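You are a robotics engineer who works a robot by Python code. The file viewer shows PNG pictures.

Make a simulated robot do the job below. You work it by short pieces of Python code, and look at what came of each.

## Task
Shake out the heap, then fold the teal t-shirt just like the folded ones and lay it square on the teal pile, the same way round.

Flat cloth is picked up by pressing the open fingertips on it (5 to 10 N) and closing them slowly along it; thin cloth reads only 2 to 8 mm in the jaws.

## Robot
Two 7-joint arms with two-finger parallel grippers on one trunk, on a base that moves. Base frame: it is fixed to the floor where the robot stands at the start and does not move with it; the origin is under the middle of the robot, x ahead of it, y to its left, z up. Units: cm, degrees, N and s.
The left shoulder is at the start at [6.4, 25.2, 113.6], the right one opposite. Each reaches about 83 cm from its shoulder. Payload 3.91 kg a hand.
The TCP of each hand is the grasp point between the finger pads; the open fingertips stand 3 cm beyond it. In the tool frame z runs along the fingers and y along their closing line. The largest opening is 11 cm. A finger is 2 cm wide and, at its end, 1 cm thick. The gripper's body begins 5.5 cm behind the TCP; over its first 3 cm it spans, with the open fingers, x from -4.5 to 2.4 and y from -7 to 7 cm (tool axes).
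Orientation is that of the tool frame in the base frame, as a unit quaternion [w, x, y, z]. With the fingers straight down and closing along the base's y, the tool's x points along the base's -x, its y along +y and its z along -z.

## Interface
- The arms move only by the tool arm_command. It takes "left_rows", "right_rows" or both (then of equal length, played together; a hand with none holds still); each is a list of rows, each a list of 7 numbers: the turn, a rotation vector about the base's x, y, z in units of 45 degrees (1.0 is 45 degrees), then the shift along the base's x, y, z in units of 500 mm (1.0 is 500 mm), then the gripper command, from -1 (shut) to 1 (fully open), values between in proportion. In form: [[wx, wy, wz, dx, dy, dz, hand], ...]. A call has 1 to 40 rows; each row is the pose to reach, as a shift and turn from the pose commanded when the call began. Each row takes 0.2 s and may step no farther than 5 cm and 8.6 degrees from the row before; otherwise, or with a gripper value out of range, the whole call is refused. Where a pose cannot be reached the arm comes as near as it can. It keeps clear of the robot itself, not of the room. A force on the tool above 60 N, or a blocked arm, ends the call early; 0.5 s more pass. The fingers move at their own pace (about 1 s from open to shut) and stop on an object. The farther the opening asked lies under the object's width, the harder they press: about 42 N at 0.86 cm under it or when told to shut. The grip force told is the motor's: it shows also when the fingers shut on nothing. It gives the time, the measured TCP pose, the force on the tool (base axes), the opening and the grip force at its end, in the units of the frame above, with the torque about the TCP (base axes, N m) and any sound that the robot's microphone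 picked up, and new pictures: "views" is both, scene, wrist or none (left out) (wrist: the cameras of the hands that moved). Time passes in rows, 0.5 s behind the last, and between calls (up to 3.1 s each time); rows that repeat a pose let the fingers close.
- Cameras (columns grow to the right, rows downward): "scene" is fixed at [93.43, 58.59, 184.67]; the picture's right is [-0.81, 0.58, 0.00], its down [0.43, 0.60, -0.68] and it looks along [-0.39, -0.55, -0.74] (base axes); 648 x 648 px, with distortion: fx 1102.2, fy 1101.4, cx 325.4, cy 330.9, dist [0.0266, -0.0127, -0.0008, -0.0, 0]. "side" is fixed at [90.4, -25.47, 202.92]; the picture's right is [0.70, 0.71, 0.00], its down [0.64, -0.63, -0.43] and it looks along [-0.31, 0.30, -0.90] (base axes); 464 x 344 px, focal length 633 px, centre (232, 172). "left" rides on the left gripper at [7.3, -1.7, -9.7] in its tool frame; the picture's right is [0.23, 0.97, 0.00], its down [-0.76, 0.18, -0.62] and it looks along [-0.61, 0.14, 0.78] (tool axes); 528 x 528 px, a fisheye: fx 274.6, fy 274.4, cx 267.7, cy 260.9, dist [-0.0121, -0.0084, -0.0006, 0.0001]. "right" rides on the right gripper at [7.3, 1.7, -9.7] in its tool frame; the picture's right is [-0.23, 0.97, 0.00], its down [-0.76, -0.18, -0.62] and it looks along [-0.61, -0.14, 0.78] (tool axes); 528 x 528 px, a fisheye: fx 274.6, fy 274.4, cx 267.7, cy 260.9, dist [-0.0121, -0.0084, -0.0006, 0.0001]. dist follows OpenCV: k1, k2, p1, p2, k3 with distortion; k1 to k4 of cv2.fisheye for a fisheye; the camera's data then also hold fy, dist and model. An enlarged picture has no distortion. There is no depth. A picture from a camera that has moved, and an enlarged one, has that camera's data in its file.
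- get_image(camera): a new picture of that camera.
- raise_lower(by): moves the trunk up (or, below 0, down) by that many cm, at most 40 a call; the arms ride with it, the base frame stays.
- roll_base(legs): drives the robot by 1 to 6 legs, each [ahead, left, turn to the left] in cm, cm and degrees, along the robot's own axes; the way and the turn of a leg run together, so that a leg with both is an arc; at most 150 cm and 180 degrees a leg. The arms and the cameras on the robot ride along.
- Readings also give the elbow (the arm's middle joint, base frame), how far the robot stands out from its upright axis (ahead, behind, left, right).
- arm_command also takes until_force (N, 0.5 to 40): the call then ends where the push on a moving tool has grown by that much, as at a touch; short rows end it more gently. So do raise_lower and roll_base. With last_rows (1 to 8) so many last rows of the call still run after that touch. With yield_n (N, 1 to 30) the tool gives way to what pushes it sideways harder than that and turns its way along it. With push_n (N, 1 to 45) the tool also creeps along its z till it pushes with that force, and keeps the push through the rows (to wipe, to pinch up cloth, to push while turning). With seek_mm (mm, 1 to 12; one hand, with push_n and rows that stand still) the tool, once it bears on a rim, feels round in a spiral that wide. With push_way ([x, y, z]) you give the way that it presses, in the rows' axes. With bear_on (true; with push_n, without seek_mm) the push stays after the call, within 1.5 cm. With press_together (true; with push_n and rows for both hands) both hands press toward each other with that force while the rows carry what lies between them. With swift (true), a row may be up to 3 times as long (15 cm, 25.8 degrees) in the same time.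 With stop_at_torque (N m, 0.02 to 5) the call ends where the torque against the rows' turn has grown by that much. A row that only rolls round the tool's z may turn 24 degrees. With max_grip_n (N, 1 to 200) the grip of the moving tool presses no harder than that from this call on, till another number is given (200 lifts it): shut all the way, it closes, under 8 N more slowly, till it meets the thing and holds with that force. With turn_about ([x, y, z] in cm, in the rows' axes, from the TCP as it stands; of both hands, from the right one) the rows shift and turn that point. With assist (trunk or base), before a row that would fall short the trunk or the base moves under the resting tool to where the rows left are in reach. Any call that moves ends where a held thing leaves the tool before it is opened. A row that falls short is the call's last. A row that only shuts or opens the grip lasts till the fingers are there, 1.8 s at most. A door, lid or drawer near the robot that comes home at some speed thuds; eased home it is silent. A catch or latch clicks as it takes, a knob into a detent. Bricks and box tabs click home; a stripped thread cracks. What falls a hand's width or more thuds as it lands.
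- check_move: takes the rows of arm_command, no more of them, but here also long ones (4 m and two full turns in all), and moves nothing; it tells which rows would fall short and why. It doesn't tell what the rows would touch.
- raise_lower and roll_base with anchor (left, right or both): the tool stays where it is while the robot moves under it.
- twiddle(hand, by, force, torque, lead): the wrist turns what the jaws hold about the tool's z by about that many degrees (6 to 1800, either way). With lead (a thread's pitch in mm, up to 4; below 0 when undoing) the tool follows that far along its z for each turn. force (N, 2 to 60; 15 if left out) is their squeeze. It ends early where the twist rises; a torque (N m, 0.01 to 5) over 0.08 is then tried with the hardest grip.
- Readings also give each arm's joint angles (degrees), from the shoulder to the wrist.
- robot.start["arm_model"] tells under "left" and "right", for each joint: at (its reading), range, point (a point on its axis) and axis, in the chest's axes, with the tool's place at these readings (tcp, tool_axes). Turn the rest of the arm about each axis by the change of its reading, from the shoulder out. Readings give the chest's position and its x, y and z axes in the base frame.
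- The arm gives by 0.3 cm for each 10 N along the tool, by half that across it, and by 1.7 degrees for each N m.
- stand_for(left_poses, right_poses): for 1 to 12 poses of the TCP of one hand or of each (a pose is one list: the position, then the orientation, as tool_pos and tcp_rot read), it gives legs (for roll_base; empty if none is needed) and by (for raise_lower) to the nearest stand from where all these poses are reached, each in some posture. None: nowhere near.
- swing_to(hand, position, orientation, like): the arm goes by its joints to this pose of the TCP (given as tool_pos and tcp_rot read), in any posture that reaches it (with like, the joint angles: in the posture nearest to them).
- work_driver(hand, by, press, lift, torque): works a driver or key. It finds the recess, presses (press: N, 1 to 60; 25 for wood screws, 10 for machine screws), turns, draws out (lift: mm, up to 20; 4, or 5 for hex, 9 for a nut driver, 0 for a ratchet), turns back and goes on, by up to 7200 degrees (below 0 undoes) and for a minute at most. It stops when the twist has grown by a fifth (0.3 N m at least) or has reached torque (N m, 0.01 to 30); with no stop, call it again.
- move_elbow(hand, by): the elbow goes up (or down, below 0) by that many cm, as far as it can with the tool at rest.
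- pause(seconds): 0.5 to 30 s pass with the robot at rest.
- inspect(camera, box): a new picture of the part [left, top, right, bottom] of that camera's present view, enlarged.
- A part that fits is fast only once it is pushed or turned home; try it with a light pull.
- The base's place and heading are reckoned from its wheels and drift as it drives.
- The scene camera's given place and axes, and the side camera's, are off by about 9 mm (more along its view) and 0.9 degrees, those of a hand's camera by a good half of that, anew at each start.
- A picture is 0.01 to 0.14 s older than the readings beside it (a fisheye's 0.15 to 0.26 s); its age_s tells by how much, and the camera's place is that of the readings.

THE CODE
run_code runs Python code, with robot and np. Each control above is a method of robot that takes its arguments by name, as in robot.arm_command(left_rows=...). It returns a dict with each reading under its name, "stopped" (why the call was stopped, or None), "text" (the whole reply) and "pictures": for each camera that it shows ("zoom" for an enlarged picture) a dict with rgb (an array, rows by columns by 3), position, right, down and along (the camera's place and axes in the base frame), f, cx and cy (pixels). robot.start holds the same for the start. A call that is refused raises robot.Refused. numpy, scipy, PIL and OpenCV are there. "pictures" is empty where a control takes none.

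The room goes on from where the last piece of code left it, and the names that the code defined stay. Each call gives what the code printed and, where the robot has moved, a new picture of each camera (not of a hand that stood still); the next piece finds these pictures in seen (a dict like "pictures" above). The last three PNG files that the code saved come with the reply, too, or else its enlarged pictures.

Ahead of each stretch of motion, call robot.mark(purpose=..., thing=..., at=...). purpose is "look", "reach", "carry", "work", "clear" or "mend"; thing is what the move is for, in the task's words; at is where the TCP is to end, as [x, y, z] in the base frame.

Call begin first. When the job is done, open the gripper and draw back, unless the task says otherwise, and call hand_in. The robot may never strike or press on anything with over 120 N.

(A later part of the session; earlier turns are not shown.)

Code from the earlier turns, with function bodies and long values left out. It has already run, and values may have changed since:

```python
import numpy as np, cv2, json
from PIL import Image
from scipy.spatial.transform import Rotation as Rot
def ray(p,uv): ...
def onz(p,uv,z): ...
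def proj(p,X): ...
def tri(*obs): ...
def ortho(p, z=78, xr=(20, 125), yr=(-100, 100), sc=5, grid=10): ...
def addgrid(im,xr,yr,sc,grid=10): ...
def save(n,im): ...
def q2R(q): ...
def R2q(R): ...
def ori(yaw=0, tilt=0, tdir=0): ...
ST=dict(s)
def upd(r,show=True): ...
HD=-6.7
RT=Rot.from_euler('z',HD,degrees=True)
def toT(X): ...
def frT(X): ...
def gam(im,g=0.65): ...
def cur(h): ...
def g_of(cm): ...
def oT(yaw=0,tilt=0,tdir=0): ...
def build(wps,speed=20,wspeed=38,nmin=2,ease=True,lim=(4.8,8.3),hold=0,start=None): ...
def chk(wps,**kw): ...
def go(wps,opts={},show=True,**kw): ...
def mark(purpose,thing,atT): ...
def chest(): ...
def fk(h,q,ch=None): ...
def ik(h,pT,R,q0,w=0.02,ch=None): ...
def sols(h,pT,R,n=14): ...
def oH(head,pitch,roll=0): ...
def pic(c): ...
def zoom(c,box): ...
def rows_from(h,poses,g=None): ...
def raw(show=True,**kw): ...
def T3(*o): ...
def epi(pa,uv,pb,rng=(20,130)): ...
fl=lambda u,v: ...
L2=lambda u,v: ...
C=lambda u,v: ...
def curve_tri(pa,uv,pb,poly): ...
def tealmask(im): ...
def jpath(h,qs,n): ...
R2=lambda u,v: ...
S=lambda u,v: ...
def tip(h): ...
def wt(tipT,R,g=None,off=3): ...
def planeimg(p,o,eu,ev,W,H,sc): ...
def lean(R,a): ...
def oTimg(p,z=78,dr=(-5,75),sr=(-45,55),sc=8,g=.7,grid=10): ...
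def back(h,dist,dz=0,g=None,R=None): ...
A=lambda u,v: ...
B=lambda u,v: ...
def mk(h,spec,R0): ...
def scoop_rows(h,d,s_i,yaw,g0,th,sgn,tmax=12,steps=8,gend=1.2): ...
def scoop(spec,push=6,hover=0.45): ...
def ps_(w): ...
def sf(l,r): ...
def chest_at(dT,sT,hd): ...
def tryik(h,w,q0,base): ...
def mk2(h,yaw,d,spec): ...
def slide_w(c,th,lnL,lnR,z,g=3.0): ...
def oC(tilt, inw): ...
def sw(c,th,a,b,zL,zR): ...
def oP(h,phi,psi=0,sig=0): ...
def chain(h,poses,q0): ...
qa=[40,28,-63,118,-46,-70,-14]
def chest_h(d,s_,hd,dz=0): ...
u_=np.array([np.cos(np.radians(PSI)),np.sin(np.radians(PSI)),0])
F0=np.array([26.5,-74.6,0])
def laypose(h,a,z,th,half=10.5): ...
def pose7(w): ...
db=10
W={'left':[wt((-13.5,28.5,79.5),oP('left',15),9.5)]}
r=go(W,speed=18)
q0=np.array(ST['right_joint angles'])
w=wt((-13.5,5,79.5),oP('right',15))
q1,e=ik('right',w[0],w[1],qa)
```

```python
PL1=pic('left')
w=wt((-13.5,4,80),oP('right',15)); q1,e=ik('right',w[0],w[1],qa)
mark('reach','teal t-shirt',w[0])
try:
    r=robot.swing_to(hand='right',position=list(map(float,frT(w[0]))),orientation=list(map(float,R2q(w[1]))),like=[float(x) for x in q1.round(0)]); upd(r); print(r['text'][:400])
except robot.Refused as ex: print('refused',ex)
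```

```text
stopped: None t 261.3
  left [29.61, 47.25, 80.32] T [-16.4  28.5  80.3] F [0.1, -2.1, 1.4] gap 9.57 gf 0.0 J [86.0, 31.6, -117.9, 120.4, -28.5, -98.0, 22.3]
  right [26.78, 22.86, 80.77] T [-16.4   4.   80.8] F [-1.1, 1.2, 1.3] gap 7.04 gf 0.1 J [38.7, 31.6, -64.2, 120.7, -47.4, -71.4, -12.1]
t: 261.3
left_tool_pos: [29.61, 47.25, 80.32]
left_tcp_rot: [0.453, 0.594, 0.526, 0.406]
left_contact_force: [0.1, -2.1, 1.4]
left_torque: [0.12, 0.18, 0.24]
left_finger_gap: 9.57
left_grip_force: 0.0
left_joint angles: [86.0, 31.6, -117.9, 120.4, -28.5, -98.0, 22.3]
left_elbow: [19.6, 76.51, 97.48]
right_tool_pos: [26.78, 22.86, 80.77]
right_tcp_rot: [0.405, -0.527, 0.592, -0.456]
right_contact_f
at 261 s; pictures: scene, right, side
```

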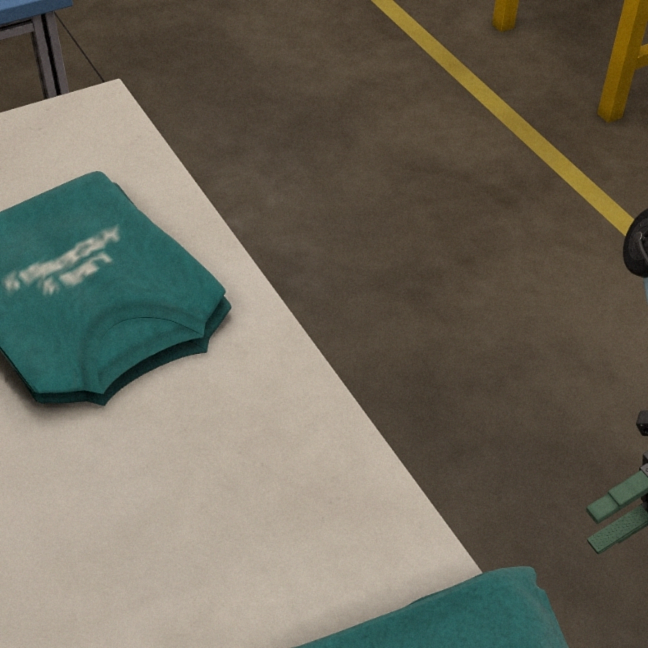

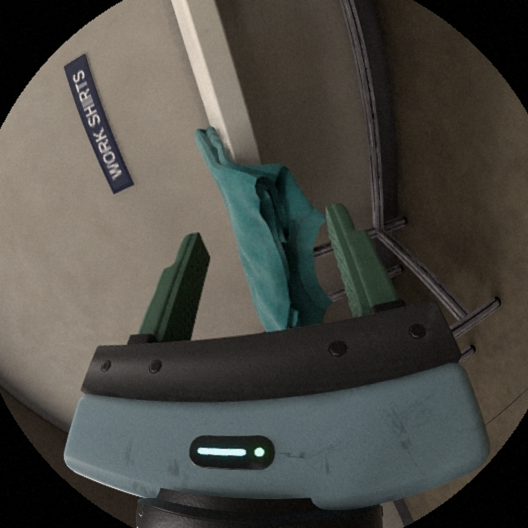

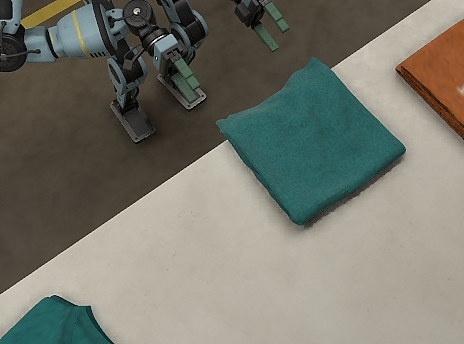

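```python
PR1=pic('right'); PL1=pic('left'); PS1=pic('side'); PC1=pic('scene')
ZR=zoom('right',[160,110,380,330]); ZL=zoom('left',[170,100,390,320])
def up(im,k=2): return np.array(Image.fromarray(im).resize((int(im.shape[1]*k),int(im.shape[0]*k)),Image.BICUBIC))
save('a',up(gam(ZR['rgb'],.65),1.6)); save('b',up(gam(ZL['rgb'],.65),1.6)); print(ZR['rgb'].shape)
save('c',oTimg(PS1,z=81,dr=(-20,35),sr=(-8,42),sc=14,grid=5))
```

```text
(528, 528, 3)
at 261 s; pictures: a.png, b.png, c.png
```

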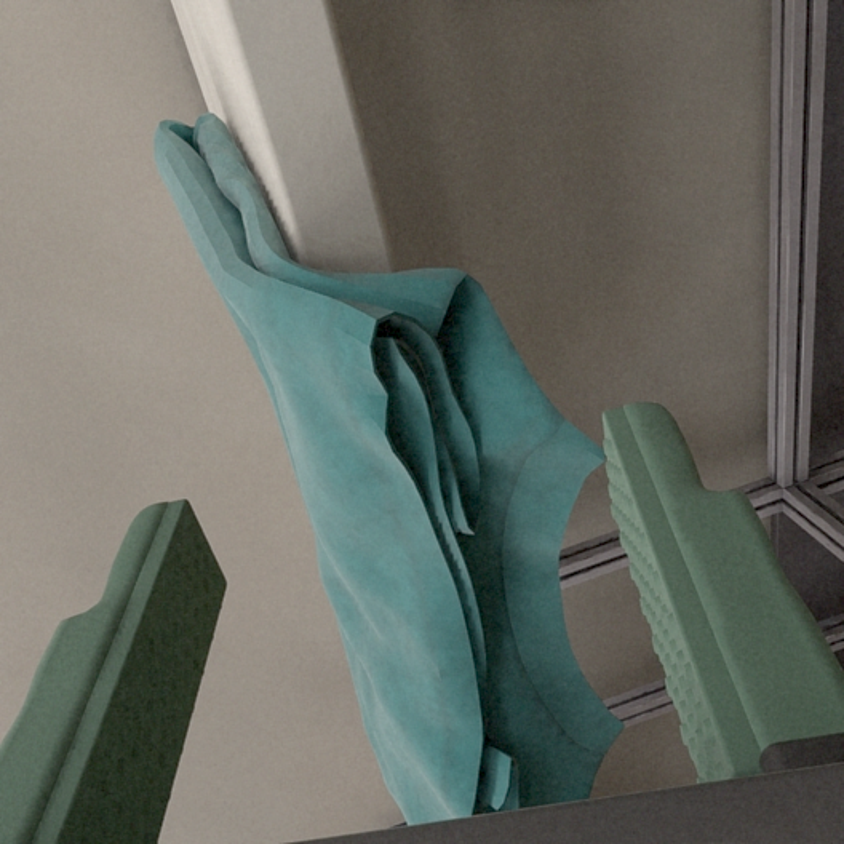

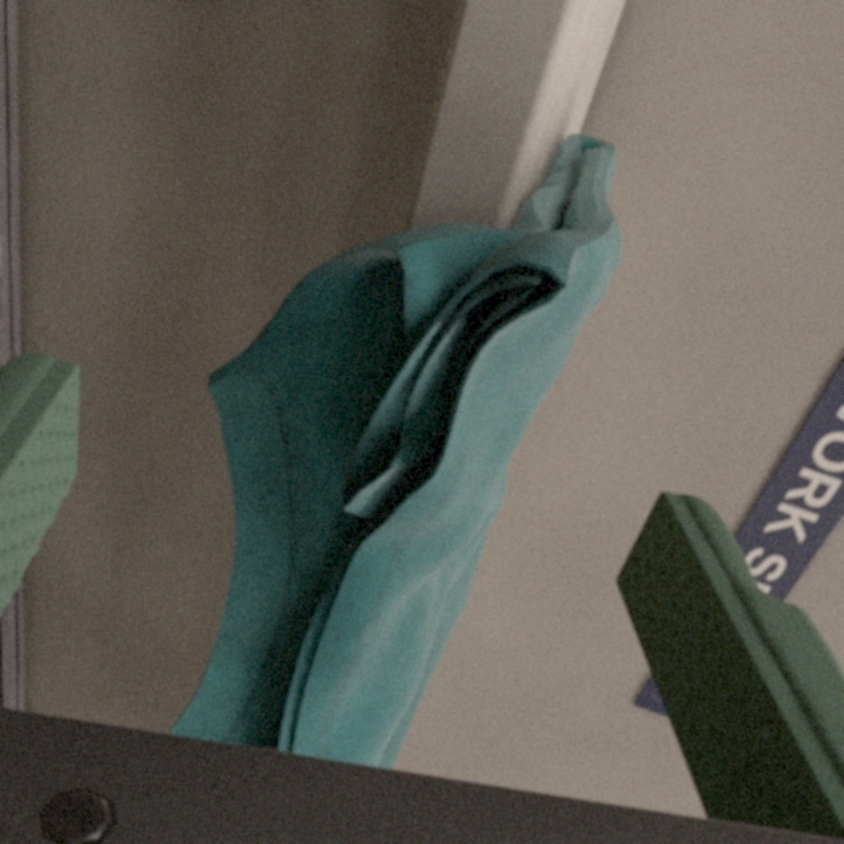

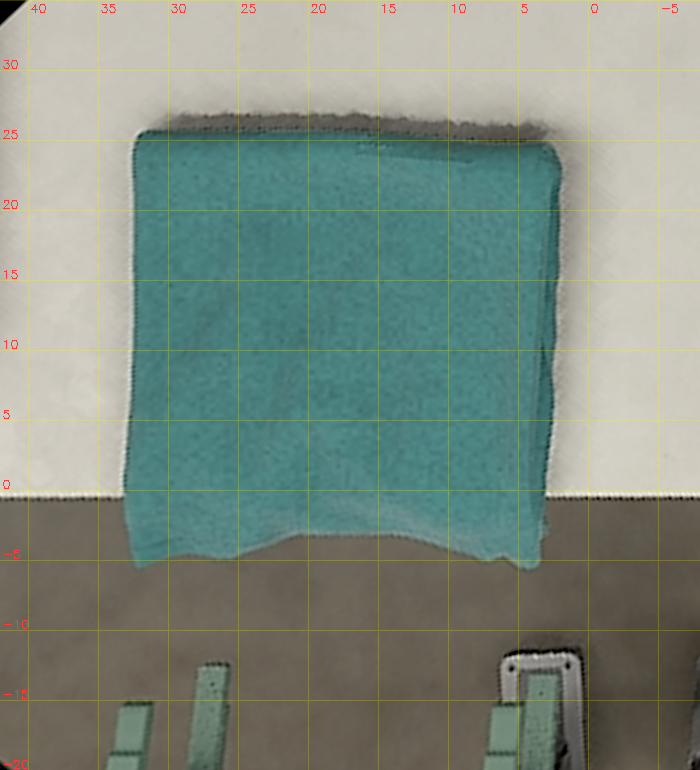

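```python
k=1/1.6
def ons(p,uv,s0):
    d=RT.inv().apply(ray(p,uv))[0]; o=toT(p['position']); return (o+d*(s0-o[1])/d[1]).round(1)
def ond(p,uv,d0):
    d=RT.inv().apply(ray(p,uv))[0]; o=toT(p['position']); return (o+d*(d0-o[0])/d[0]).round(1)
print('camR',toT(ZR['position']).round(1),'camL',toT(ZL['position']).round(1))
print('neckL',T3((ZR,(622*k,726*k)),(ZL,(209*k,380*k))))
for n,uv in dict(neckR=(605,457),neckL=(622,726),shR=(465,272),hemR=(378,320),flapR=(470,535),edgeTop=(300,262),edgeBot=(392,270),edgeTop2=(228,0),edgeBot2=(328,0),hemMid=(484,680)).items():
    print('R',n,[ond(ZR,np.array(uv)*k,d0).tolist() for d0 in (-6,-4,-2,-0.7)])
for n,uv in dict(neckL=(209,380),shL=(400,248),hemL=(560,283),flapL=(346,510),edgeTop=(497,226),edgeBot=(411,230),edgeTop2=(567,0),edgeBot2=(467,0)).items():
    print('L',n,[ond(ZL,np.array(uv)*k,d0).tolist() for d0 in (-6,-4,-2,-0.7)])
# side camera: fingertips as a reference
def sidepix(d,s_,z=81): return proj(PS1,frT([d,s_,z]))[0]
print('hemR',T3((PS1,sidepix(-5.5,4.0)),(ZR,(378*k,320*k))),'hemL',T3((PS1,sidepix(-5.4,32.3)),(ZL,(560*k,283*k))))
for h in('left','right'):
    p,R=cur(h); g=ST[h+'_finger_gap']/2+.5
    for sg in(-1,1):
        X=p+R.apply([0,sg*g,3]); print(h,toT(X).round(1),'-> map at z81',toT(onz(PS1,proj(PS1,X)[0],81)).round(1))
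```

```text
camR [-26.3  -3.4  81.6] camL [-26.3  35.8  81.2]
neckL (array([-2.7, 25. , 72.6]), [0.22, 0.22])
R neckR [[-6.0, 9.9, 73.6], [-4.0, 11.2, 72.8], [-2.0, 12.5, 72.0], [-0.7, 13.4, 71.5]]
R neckL [[-6.0, 20.9, 74.1], [-4.0, 23.3, 73.3], [-2.0, 25.7, 72.6], [-0.7, 27.3, 72.1]]
R shR [[-6.0, 3.7, 76.6], [-4.0, 4.4, 76.1], [-2.0, 5.1, 75.6], [-0.7, 5.5, 75.3]]
R hemR [[-6.0, 4.1, 78.9], [-4.0, 4.9, 78.6], [-2.0, 5.6, 78.3], [-0.7, 6.1, 78.1]]
R flapR [[-6.0, 10.9, 77.9], [-4.0, 12.3, 77.5], [-2.0, 13.7, 77.1], [-0.7, 14.6, 76.9]]
R edgeTop [[-6.0, 2.3, 80.2], [-4.0, 2.9, 80.1], [-2.0, 3.5, 80.0], [-0.7, 3.8, 79.9]]
R edgeBot [[-6.0, 3.1, 78.2], [-4.0, 3.8, 77.9], [-2.0, 4.4, 77.6], [-0.7, 4.8, 77.4]]
R edgeTop2 [[-6.0, -2.6, 80.1], [-4.0, -2.6, 79.9], [-2.0, -2.5, 79.8], [-0.7, -2.4, 79.7]]
R edgeBot2 [[-6.0, -2.2, 78.2], [-4.0, -2.1, 77.9], [-2.0, -1.9, 77.6], [-0.7, -1.9, 77.3]]
R hemMid [[-6.0, 16.5, 78.5], [-4.0, 18.4, 78.2], [-2.0, 20.4, 77.9], [-0.7, 21.7, 77.7]]
L neckL [[-6.0, 26.4, 73.6], [-4.0, 25.5, 72.8], [-2.0, 24.6, 72.1], [-0.7, 24.0, 71.6]]
L shL [[-6.0, 30.9, 77.7], [-4.0, 30.4, 77.3], [-2.0, 30.0, 77.0], [-0.7, 29.6, 76.8]]
L hemL [[-6.0, 31.2, 81.3], [-4.0, 30.8, 81.3], [-2.0, 30.3, 81.4], [-0.7, 30.0, 81.4]]
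L flapL [[-6.0, 24.1, 77.9], [-4.0, 22.9, 77.6], [-2.0, 21.8, 77.2], [-0.7, 21.0, 77.0]]
L edgeTop [[-6.0, 31.9, 79.6], [-4.0, 31.6, 79.5], [-2.0, 31.2, 79.3], [-0.7, 30.9, 79.2]]
L edgeBot [[-6.0, 31.3, 77.8], [-4.0, 30.9, 77.5], [-2.0, 30.5, 77.2], [-0.7, 30.2, 77.0]]
L edgeTop2 [[-6.0, 36.0, 79.7], [-4.0, 36.0, 79.5], [-2.0, 36.0, 79.4], [-0.7, 36.0, 79.3]]
L edgeBot2 [[-6.0, 35.6, 77.8], [-4.0, 35.5, 77.5], [-2.0, 35.5, 77.2], [-0.7, 35.5, 77.0]]
hemR (array([-6.3,  4.3, 79. ]), [0.32, 0.32]) hemL (array([-5.2, 31.5, 81.5]), [0.47, 0.47])
left [-14.9  28.6  74.4] -> map at z81 [-11.5  25.2  81. ]
left [-12.2  28.5  84.6] -> map at z81 [-14.2  30.5  81. ]
right [-12.5   4.   83.9] -> map at z81 [-14.   5.  81.]
right [-14.5   4.   76.1] -> map at z81 [-11.9   2.4  81. ]
at 261 s; pictures: none, as the robot has not moved
```

```python
import cv2
def fingers_over(Z,hs=('left','right'),k=1.6):
    im=up(gam(Z['rgb'],.7),k).copy()
    for h in hs:
        p,R=cur(h); g=ST[h+'_finger_gap']/2
        for sg in(-1,1):
            X=np.array([p+R.apply([x,sg*y,3]) for x,y in((-1,g),(1,g),(1,g+1),(-1,g+1),(-1,g))])
            cv2.polylines(im,[((proj(Z,X)+.5)*k-.5).round().astype(np.int32)],False,(255,0,0),1)
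    for d0,c in((0,(255,255,0)),(-1,(0,255,255))):
        X=np.array([frT([d0,s_,79.6]) for s_ in np.linspace(-20,45,30)])
        cv2.polylines(im,[((proj(Z,X)+.5)*k-.5).round().astype(np.int32)],False,c,1)
    return im
Z1=zoom('side',[165,20,345,170]); save('a',fingers_over(Z1,k=2))
Z2=zoom('scene',[440,450,648,648]); save('b',fingers_over(Z2,('right',),k=1.4))
```

```text
at 261 s; pictures: a.png, b.png
```

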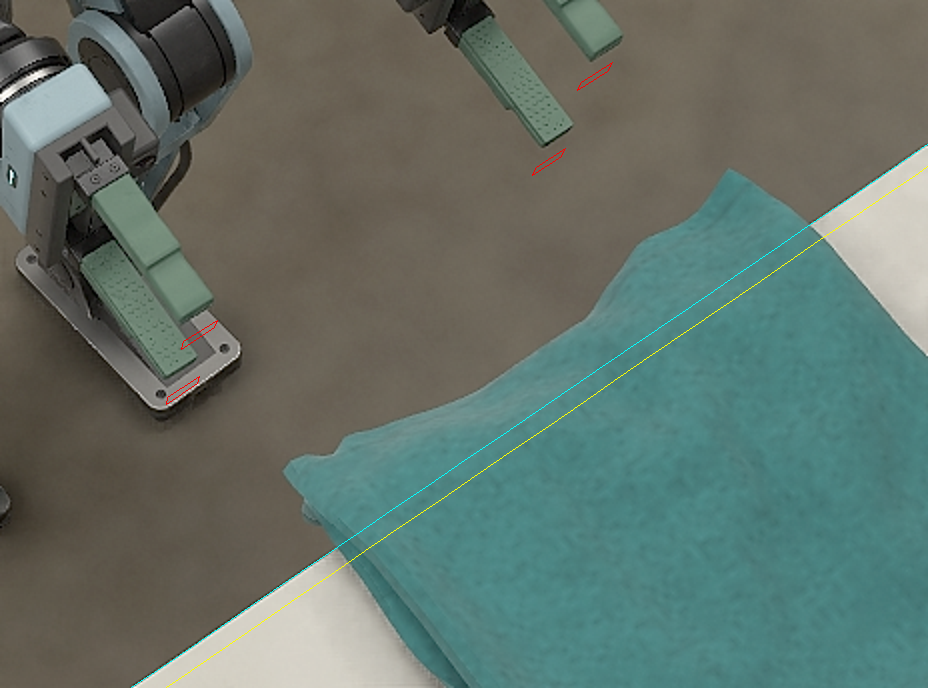

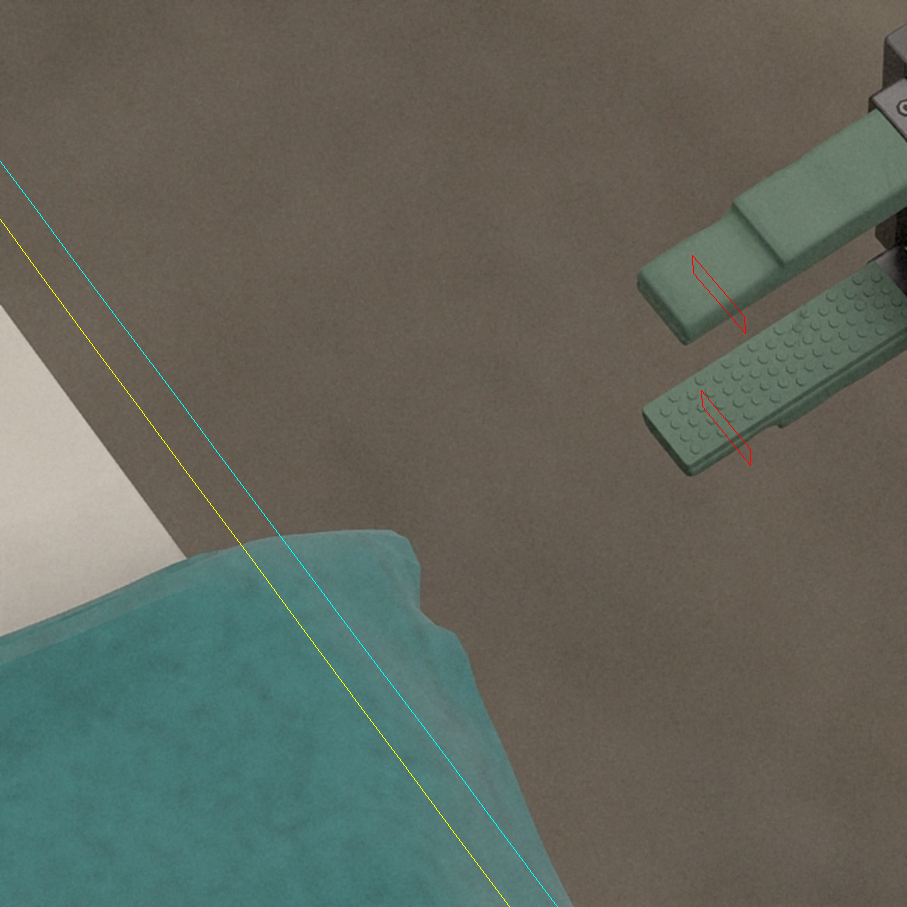

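```python
SS={'left':28.0,'right':6.6}
W={h:[wt((-7.5,s0,78.7),oP(h,3),11),wt((1.6,s0,78.7),oP(h,0),11)] for h,s0 in SS.items()}
W2={h:[wt((1.3,s0,79.9),oP(h,0),11),wt((-0.8,s0,82.0),oP(h,0),11),wt((-1.0,s0,82.0),oP(h,0),8)] for h,s0 in SS.items()}
c=chk({h:W[h]+W2[h] for h in SS},speed=10)
```

```text
11 rows: every row is in reach
at 261 s; pictures: scene, side
```

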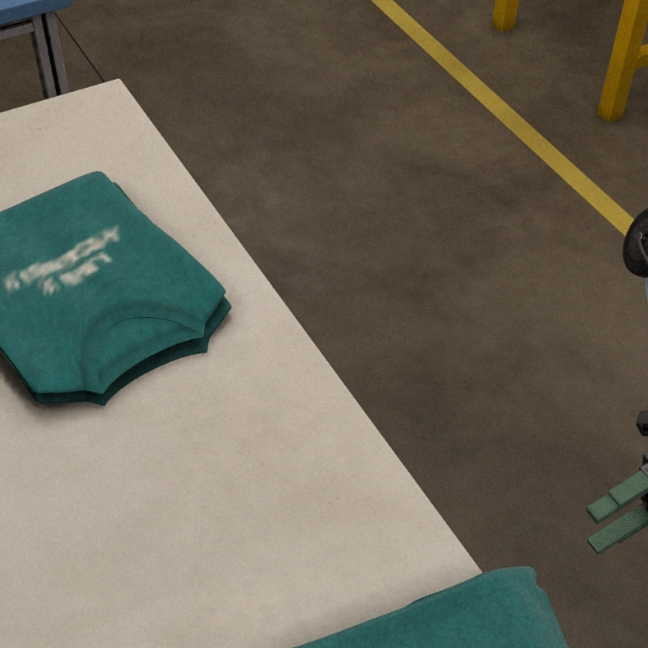

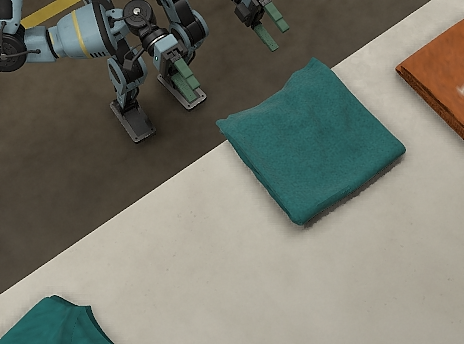

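```python
mark('reach','teal t-shirt',W['left'][-1][0])
r=go(W,speed=10)
ZR=zoom('right',[160,110,420,370]); ZL=zoom('left',[130,90,390,350])
save('a',up(gam(ZR['rgb'],.6),1.4)); save('b',up(gam(ZL['rgb'],.6),1.4))
```

```text
stopped: None t 263.4
  left [44.54, 44.9, 78.64] T [-1.3 27.9 78.6] F [-0.4, -2.9, 1.0] gap 10.94 gf 0.0 J [87.8, 22.3, -115.5, 85.9, -35.8, -81.5, 35.9]
  right [41.94, 23.78, 78.72] T [-1.4  6.7 78.7] F [-1.4, 0.9, 1.1] gap 10.94 gf 0.1 J [52.9, 18.3, -62.9, 84.5, -63.1, -55.2, 9.3]
  >> ["left joints allow a turn about the tool's z of: [230.0, -160.0]", "right joints allow a turn about the tool's z of: [170.0, -230.0]"]
at 263 s; pictures: scene, right, left, side, a.png, b.png
```

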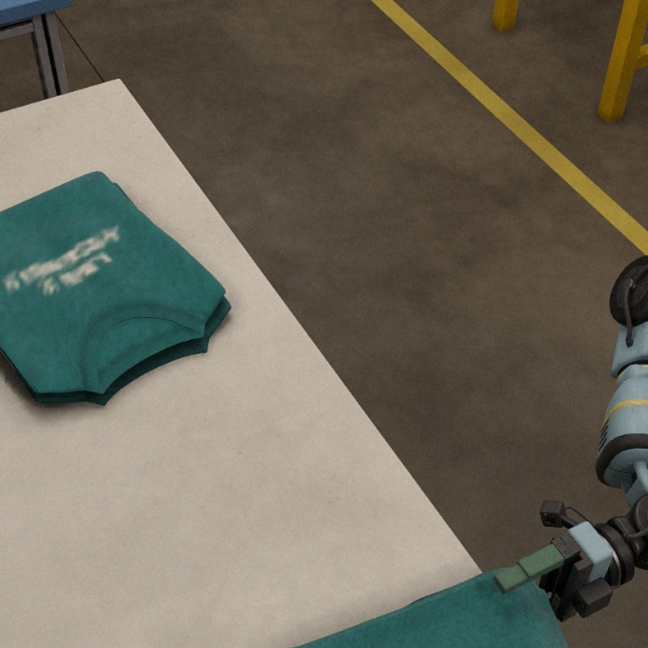

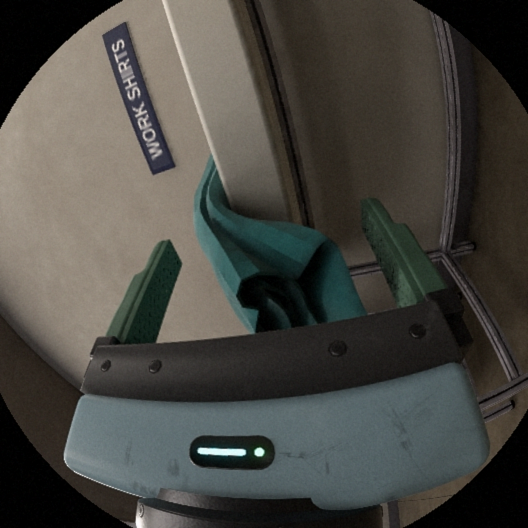

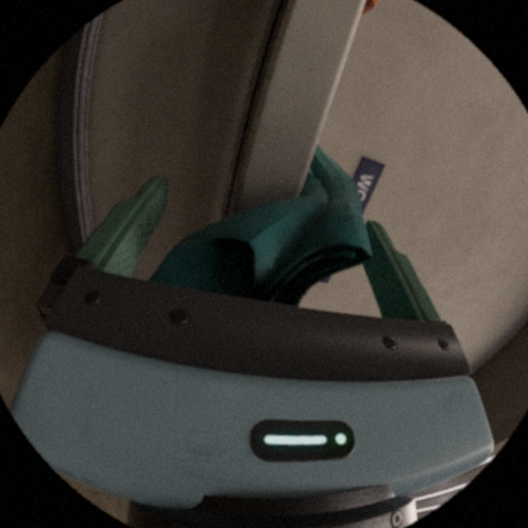

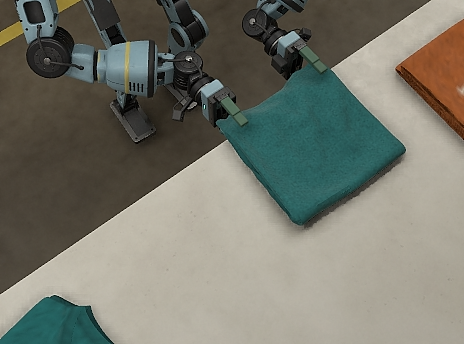

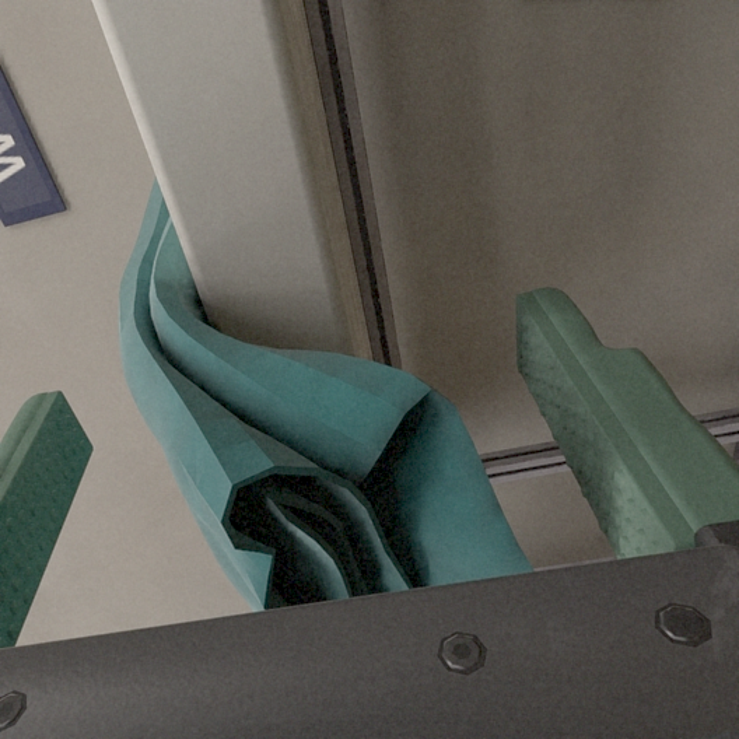

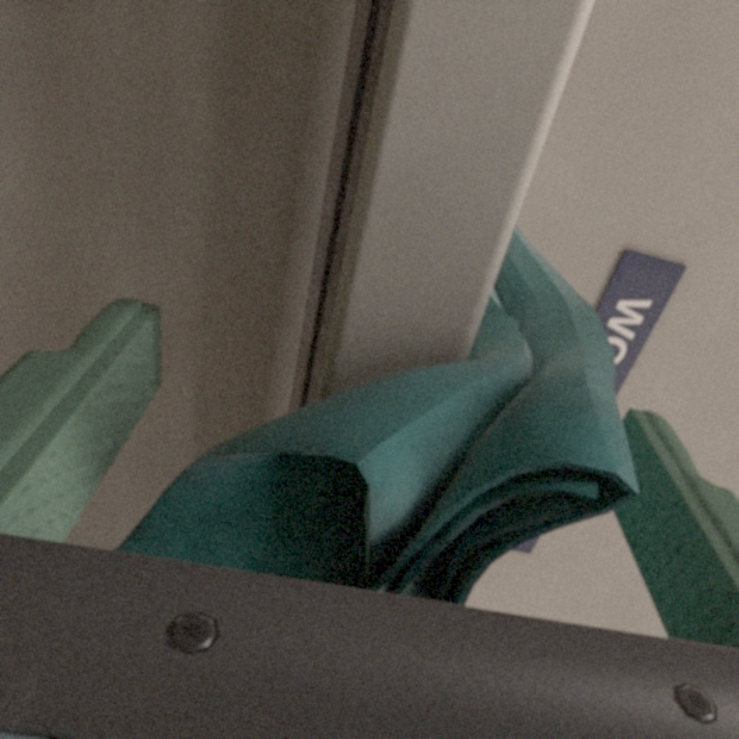

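```python
W2={h:[wt((1.3,s0,79.9),oP(h,0),11),wt((-0.7,s0,81.9),oP(h,0),11),wt((-0.9,s0,83.0),oP(h,0),9.5),wt((-0.8,s0,82.4),oP(h,0),6.5)] for h,s0 in SS.items()}
mark('reach','teal t-shirt',W2['left'][-1][0])
r=go(W2,speed=3.2,opts=dict(until_force=7))
ZR=zoom('right',[160,110,420,370]); ZL=zoom('left',[130,90,390,350])
save('a',up(gam(ZR['rgb'],.6),1.4)); save('b',up(gam(ZL['rgb'],.6),1.4)); Z1=zoom('side',[190,20,370,170]); save('c',up(gam(Z1['rgb'],.7),1.8))
```

```text
stopped: None t 267.0
  left [42.03, 45.16, 82.44] T [-3.9 27.9 82.4] F [-0.1, -2.7, 1.2] gap 6.46 gf 0.1 J [91.0, 26.4, -115.3, 98.1, -34.3, -86.1, 29.7]
  right [39.6, 23.95, 82.36] T [-3.8  6.6 82.4] F [-1.2, 1.1, 1.0] gap 6.56 gf 0.0 J [51.7, 21.7, -62.7, 95.7, -58.8, -59.1, 0.8]
  >> ["left joints allow a turn about the tool's z of: [220.0, -200.0]", "right joints allow a turn about the tool's z of: [190.0, -220.0]"]
at 267 s; pictures: scene, right, left, side, a.png, b.png, c.png
```

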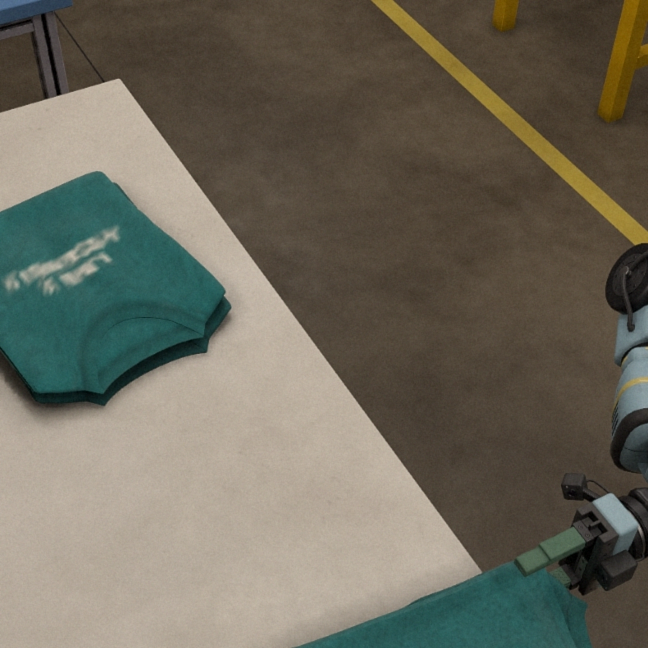

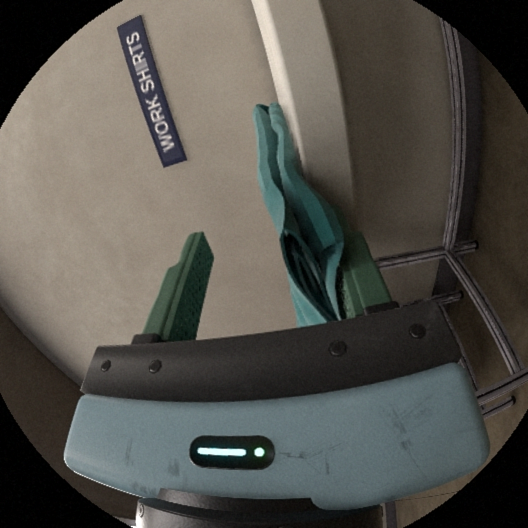

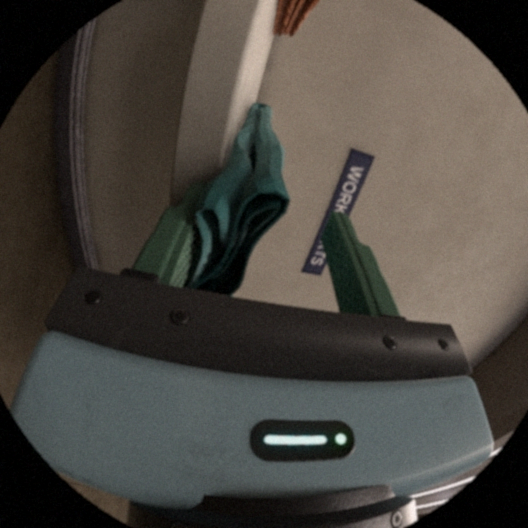

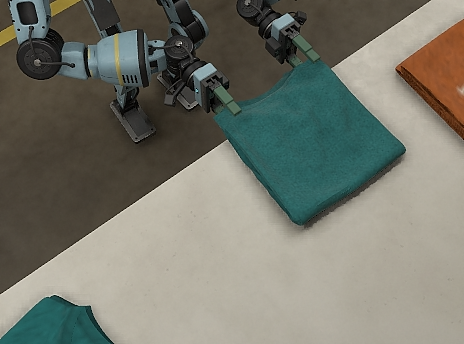

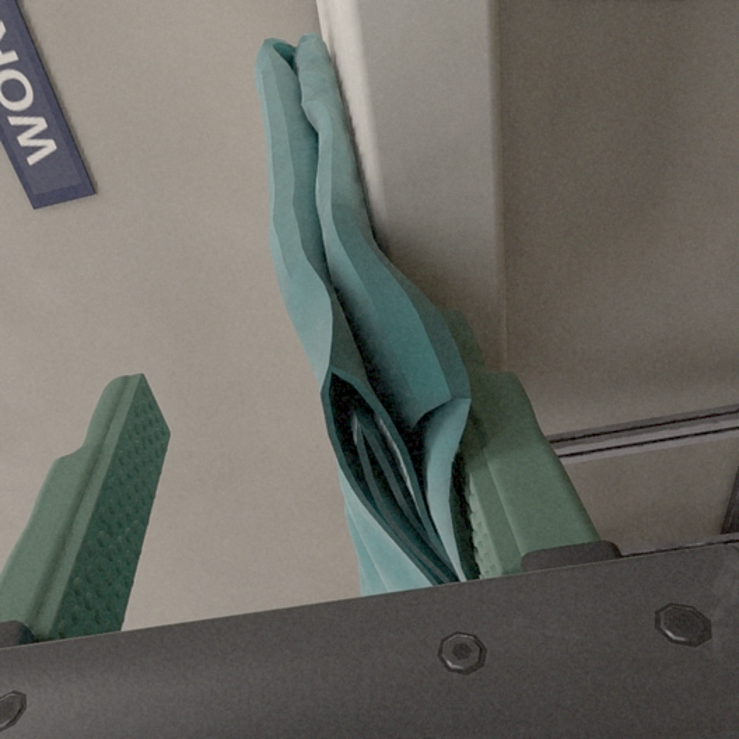

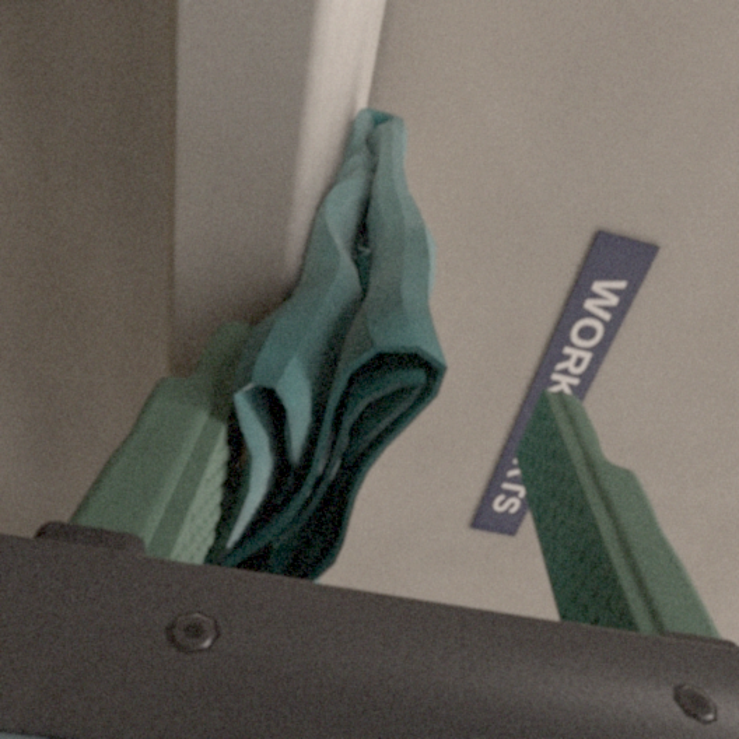

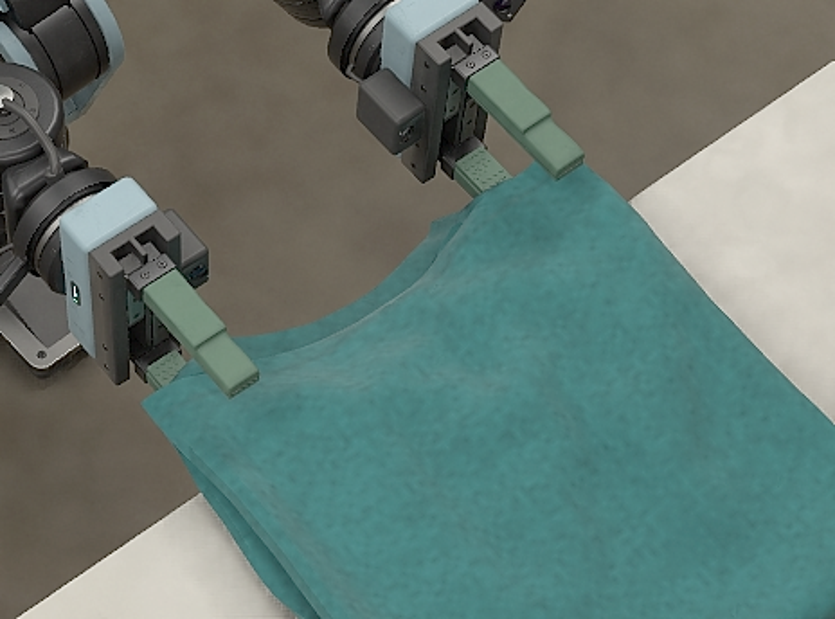

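```python
W3={h:[wt((-0.6,s0,81.3),oP(h,0),2.8),wt((-0.6,s0,80.5),oP(h,0),0)] for h,s0 in SS.items()}
mark('reach','teal t-shirt',W3['left'][-1][0])
r=go(W3,speed=1.8,hold=3,ease=False)
PG={c:pic(c) for c in('left','right','side','scene')}
ZR=zoom('right',[160,110,420,370]); ZL=zoom('left',[130,90,390,350])
save('a',up(gam(ZR['rgb'],.6),1.4)); save('b',up(gam(ZL['rgb'],.6),1.4)); save('c',oTimg(PG['side'],z=80.7,dr=(-20,35),sr=(-8,42),sc=14,grid=5))
```

```text
stopped: None t 269.0
  left [42.24, 45.27, 80.5] T [-3.7 28.  80.5] F [0.0, -2.9, 1.2] gap 0.77 gf 21.9 J [88.7, 25.1, -115.3, 94.1, -36.0, -85.5, 31.8]
  right [39.77, 23.96, 80.54] T [-3.6  6.6 80.5] F [-1.5, 1.1, 1.4] gap 0.74 gf 24.5 J [51.1, 20.7, -63.0, 92.0, -61.5, -57.9, 4.8]
  >> ["left joints allow a turn about the tool's z of: [220.0, -190.0]", "right joints allow a turn about the tool's z of: [180.0, -220.0]"]
at 271 s; pictures: scene, right, left, side, a.png, b.png, c.png
```

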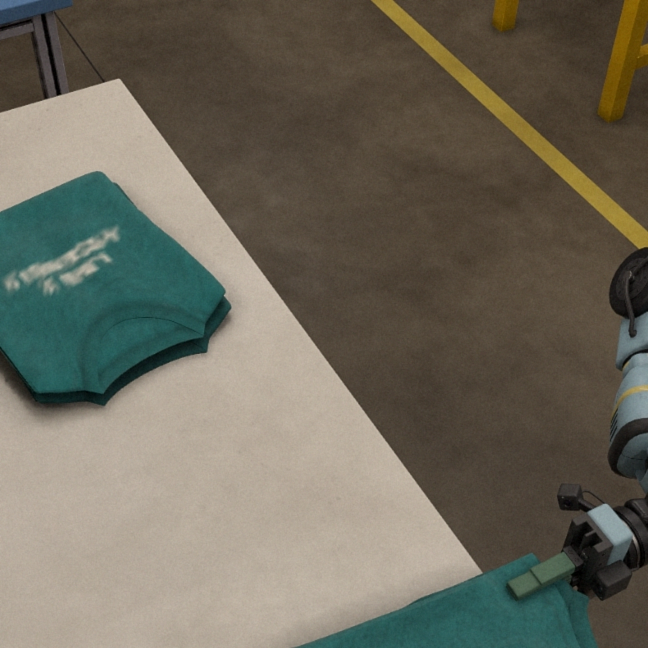

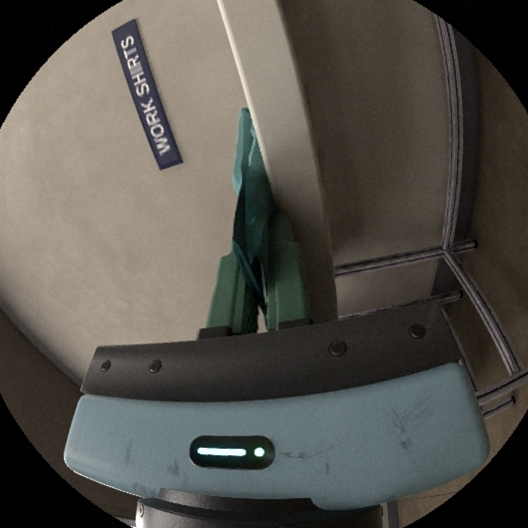

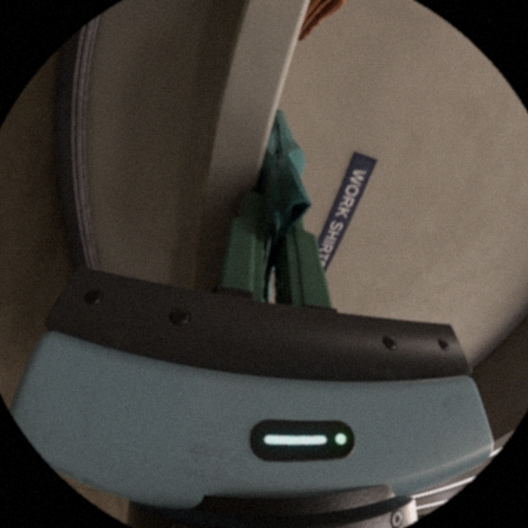

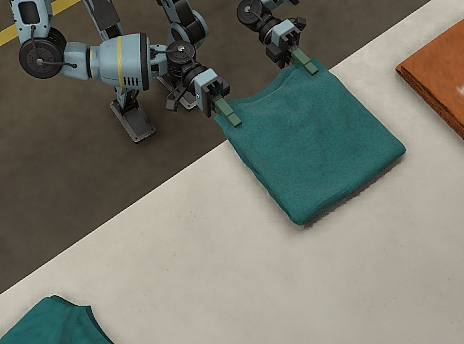

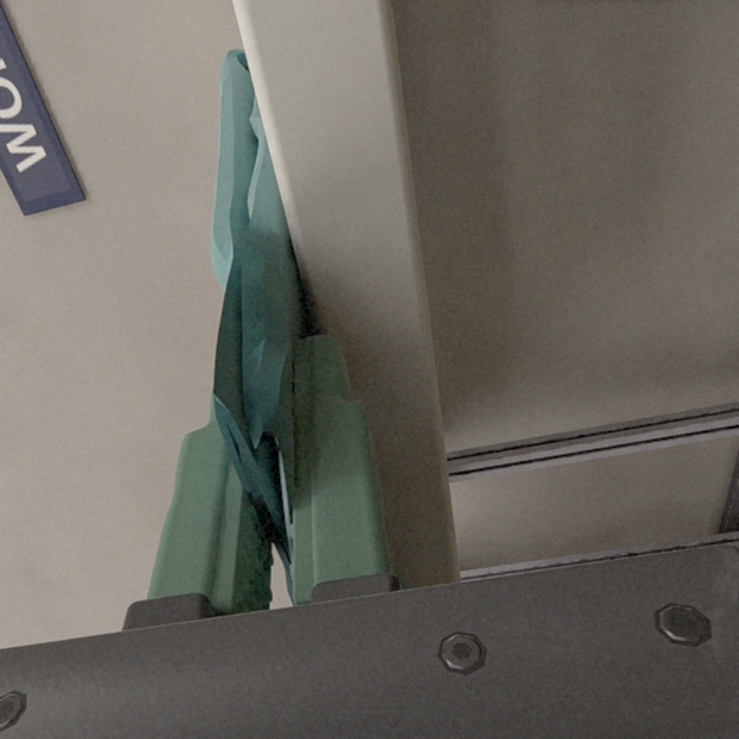

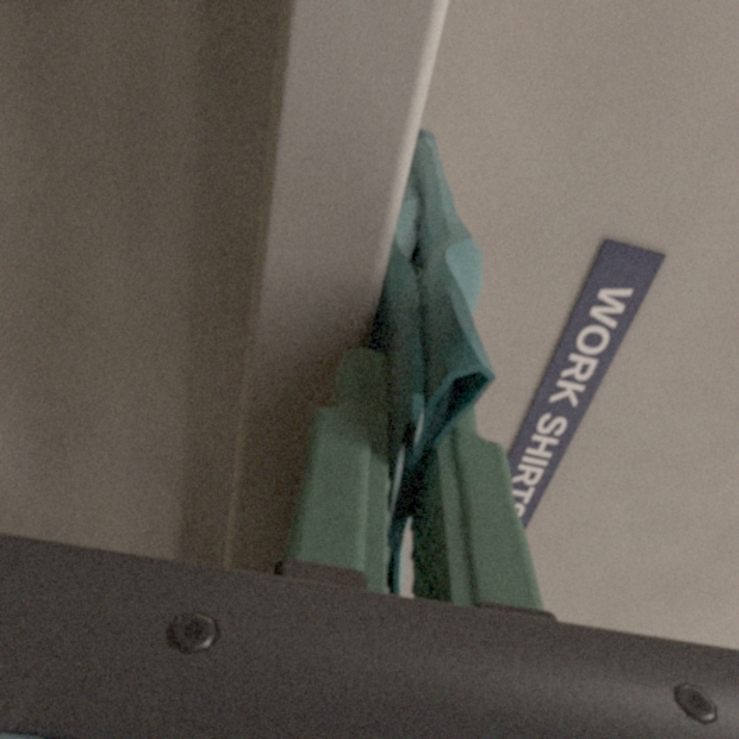

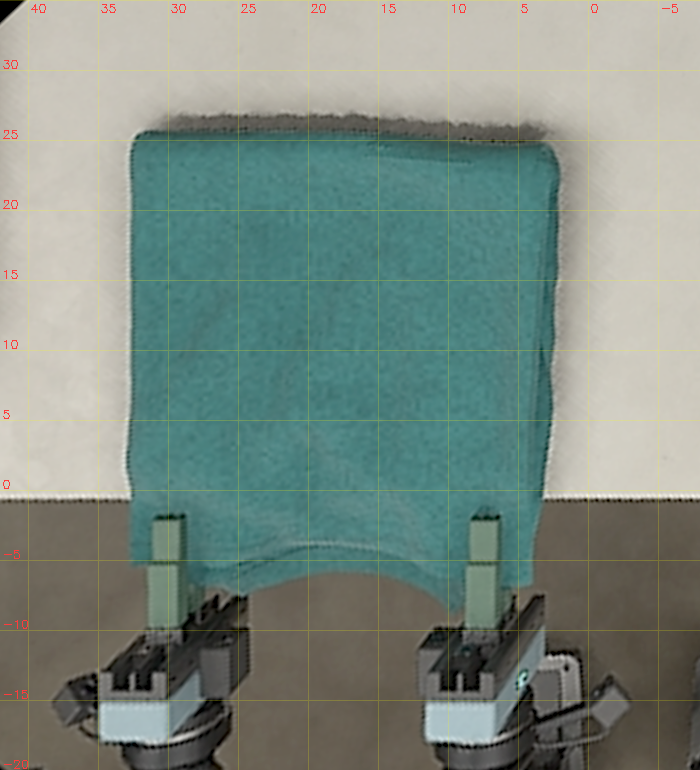

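```python
def baseT():
    b=ST['robot x, y, heading']; p=toT([b[0],b[1],0]); return p[0],p[1],b[2]-HD
HALF=10.7
def pair(c,phi,psi,g=None,half=None):
    half=half or HALF; o={}
    for h,sg in(('left',1),('right',-1)):
        o[h]=wt(np.array(c,float)+Rot.from_euler('z',psi,degrees=True).apply([0,sg*half,0]),oP(h,phi,psi),g)
    return o
def pw(L,g=None): 
    P=[pair(*x,g=g) for x in L]; return {h:[p[h] for p in P] for h in('left','right')}
def emul(x,bl,dz=0):
    bn=baseT(); a=bn[2]-bl[2]
    c=Rot.from_euler('z',a,degrees=True).apply(np.array(x[0],float)-[bl[0],bl[1],dz])+[bn[0],bn[1],0]
    return (c,x[1],x[2]+a)
def lp(a,z,th,psi=96.5): return (F0+u_*a+[0,0,z],90+th,psi)
LIFT=[((1,17.3,88),15,0),((4,17.3,97),38,0),((6,17,106),62,0),((5,16,113),82,4)]
LAY=[(3.2,116,22),(3.2,111,24),(8,106,32),(14.5,99.5,40),(21,93,46),(27.8,86,50)]
print(baseT())
def short(r): return r['text'][:420]
for bl in [(-18,-50,10),(-18,-46,6),(-22,-50,10),(-18,-44,0)]:
    e0=emul(lp(*LAY[0]),bl); mid=((np.array(LIFT[-1][0])+e0[0])/2+[3,0,1.5],98,e0[2]/2)
    L=LIFT+[mid,e0]+[emul(lp(*x),bl) for x in LAY[1:]]
    rows=build(pw(L),speed=25,wspeed=45,ease=False); n=len(rows['left_rows'])
    print(bl,n,e0[0].round(0)); 
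    if n>40: rows={k:[v[int(i)] for i in np.linspace(0,n-1,40)] for k,v in rows.items()}
    print(robot.check_move(**rows)['text'])
```

```text
(np.float64(-60.98837761804876), np.float64(16.04401120413124), 0.20000000000000018)
(-18, -50, 10) 39 [-21. -13. 116.]
left hand would fall short: row 24, 25, 26, 27, 28, 29, 30, 31 (row 24: the arm would meet the robot's body; short by 3.3 cm and 4.0 degrees; another posture of the arm reaches the last pose; with assist the robot looks for a place from which the rows are in reach)
right hand would fall short: row 39 (row 39: the arm would meet the robot's body; short by 1.2 cm and 1.0 degrees; no clear posture reaches the last pose from here; it does with the base 10.0 cm ahead and 0.0 to the left; it does with the tool turned by [15.0, -3.0, 0.0] degrees about the base axes; with assist the robot looks for a place from which the rows are in reach)
(-18, -46, 6) 39 [-20. -14. 116.]
left hand would fall short: row 23, 24, 25, 26, 27, 28, 29, 30 (row 23: the arm would meet the robot's body; short by 2.4 cm and 3.0 degrees; another posture of the arm reaches the last pose; with assist the robot looks for a place from which the rows are in reach)
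right hand would fall short: row 17, 18, 19, 39 (row 17: joint 6 at its end (1 is at the shoulder); short by 2.1 cm and 7.0 degrees; another posture of the arm reaches the last pose; with assist the robot looks for a place from which the rows are in reach)
(-22, -50, 10) 39 [-17. -13. 116.]
left hand would fall short: row 23, 24, 25, 26, 27, 28, 29, 30 (row 23: the arm would meet the robot's body; short by 3.5 cm and 4.0 degrees; another posture of the arm reaches the last pose; with assist the robot looks for a place from which the rows are in reach)
right hand would fall short: row 16, 17, 18, 19, 20, 38, 39 (row 16: the arm is stretched; short by 1.0 cm and 3.0 degrees; no clear posture reaches the last pose from here; it does with the base 10.0 cm ahead and 0.0 to the left; it does with the tool turned by [9.0, -9.0, 8.0] degrees about the base axes; with assist the robot looks for a place from which the rows are in reach)
(-18, -44, 0) 38 [-17. -11. 116.]
left hand would fall short: row 23, 24, 25, 26, 27, 28, 29 (row 23: the arm would meet the robot's body; short by 2.4 cm and 3.0 degrees; another posture of the arm reaches the last pose; with assist the robot looks for a place from which the rows are in reach)
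right hand would fall short: row 15, 16, 17, 18, 19, 20, 21, 38 (row 15: the arm is stretched; short by 0.7 cm and 3.0 degrees; no clear posture reaches the last pose from here; it does with the base 7.1 cm ahead and 7.1 to the left; it does with the tool turned by [15.0, 0.0, 0.0] degrees about the base axes; with assist the robot looks for a place from which the rows are in reach)
at 272 s; pictures: scene, side
```

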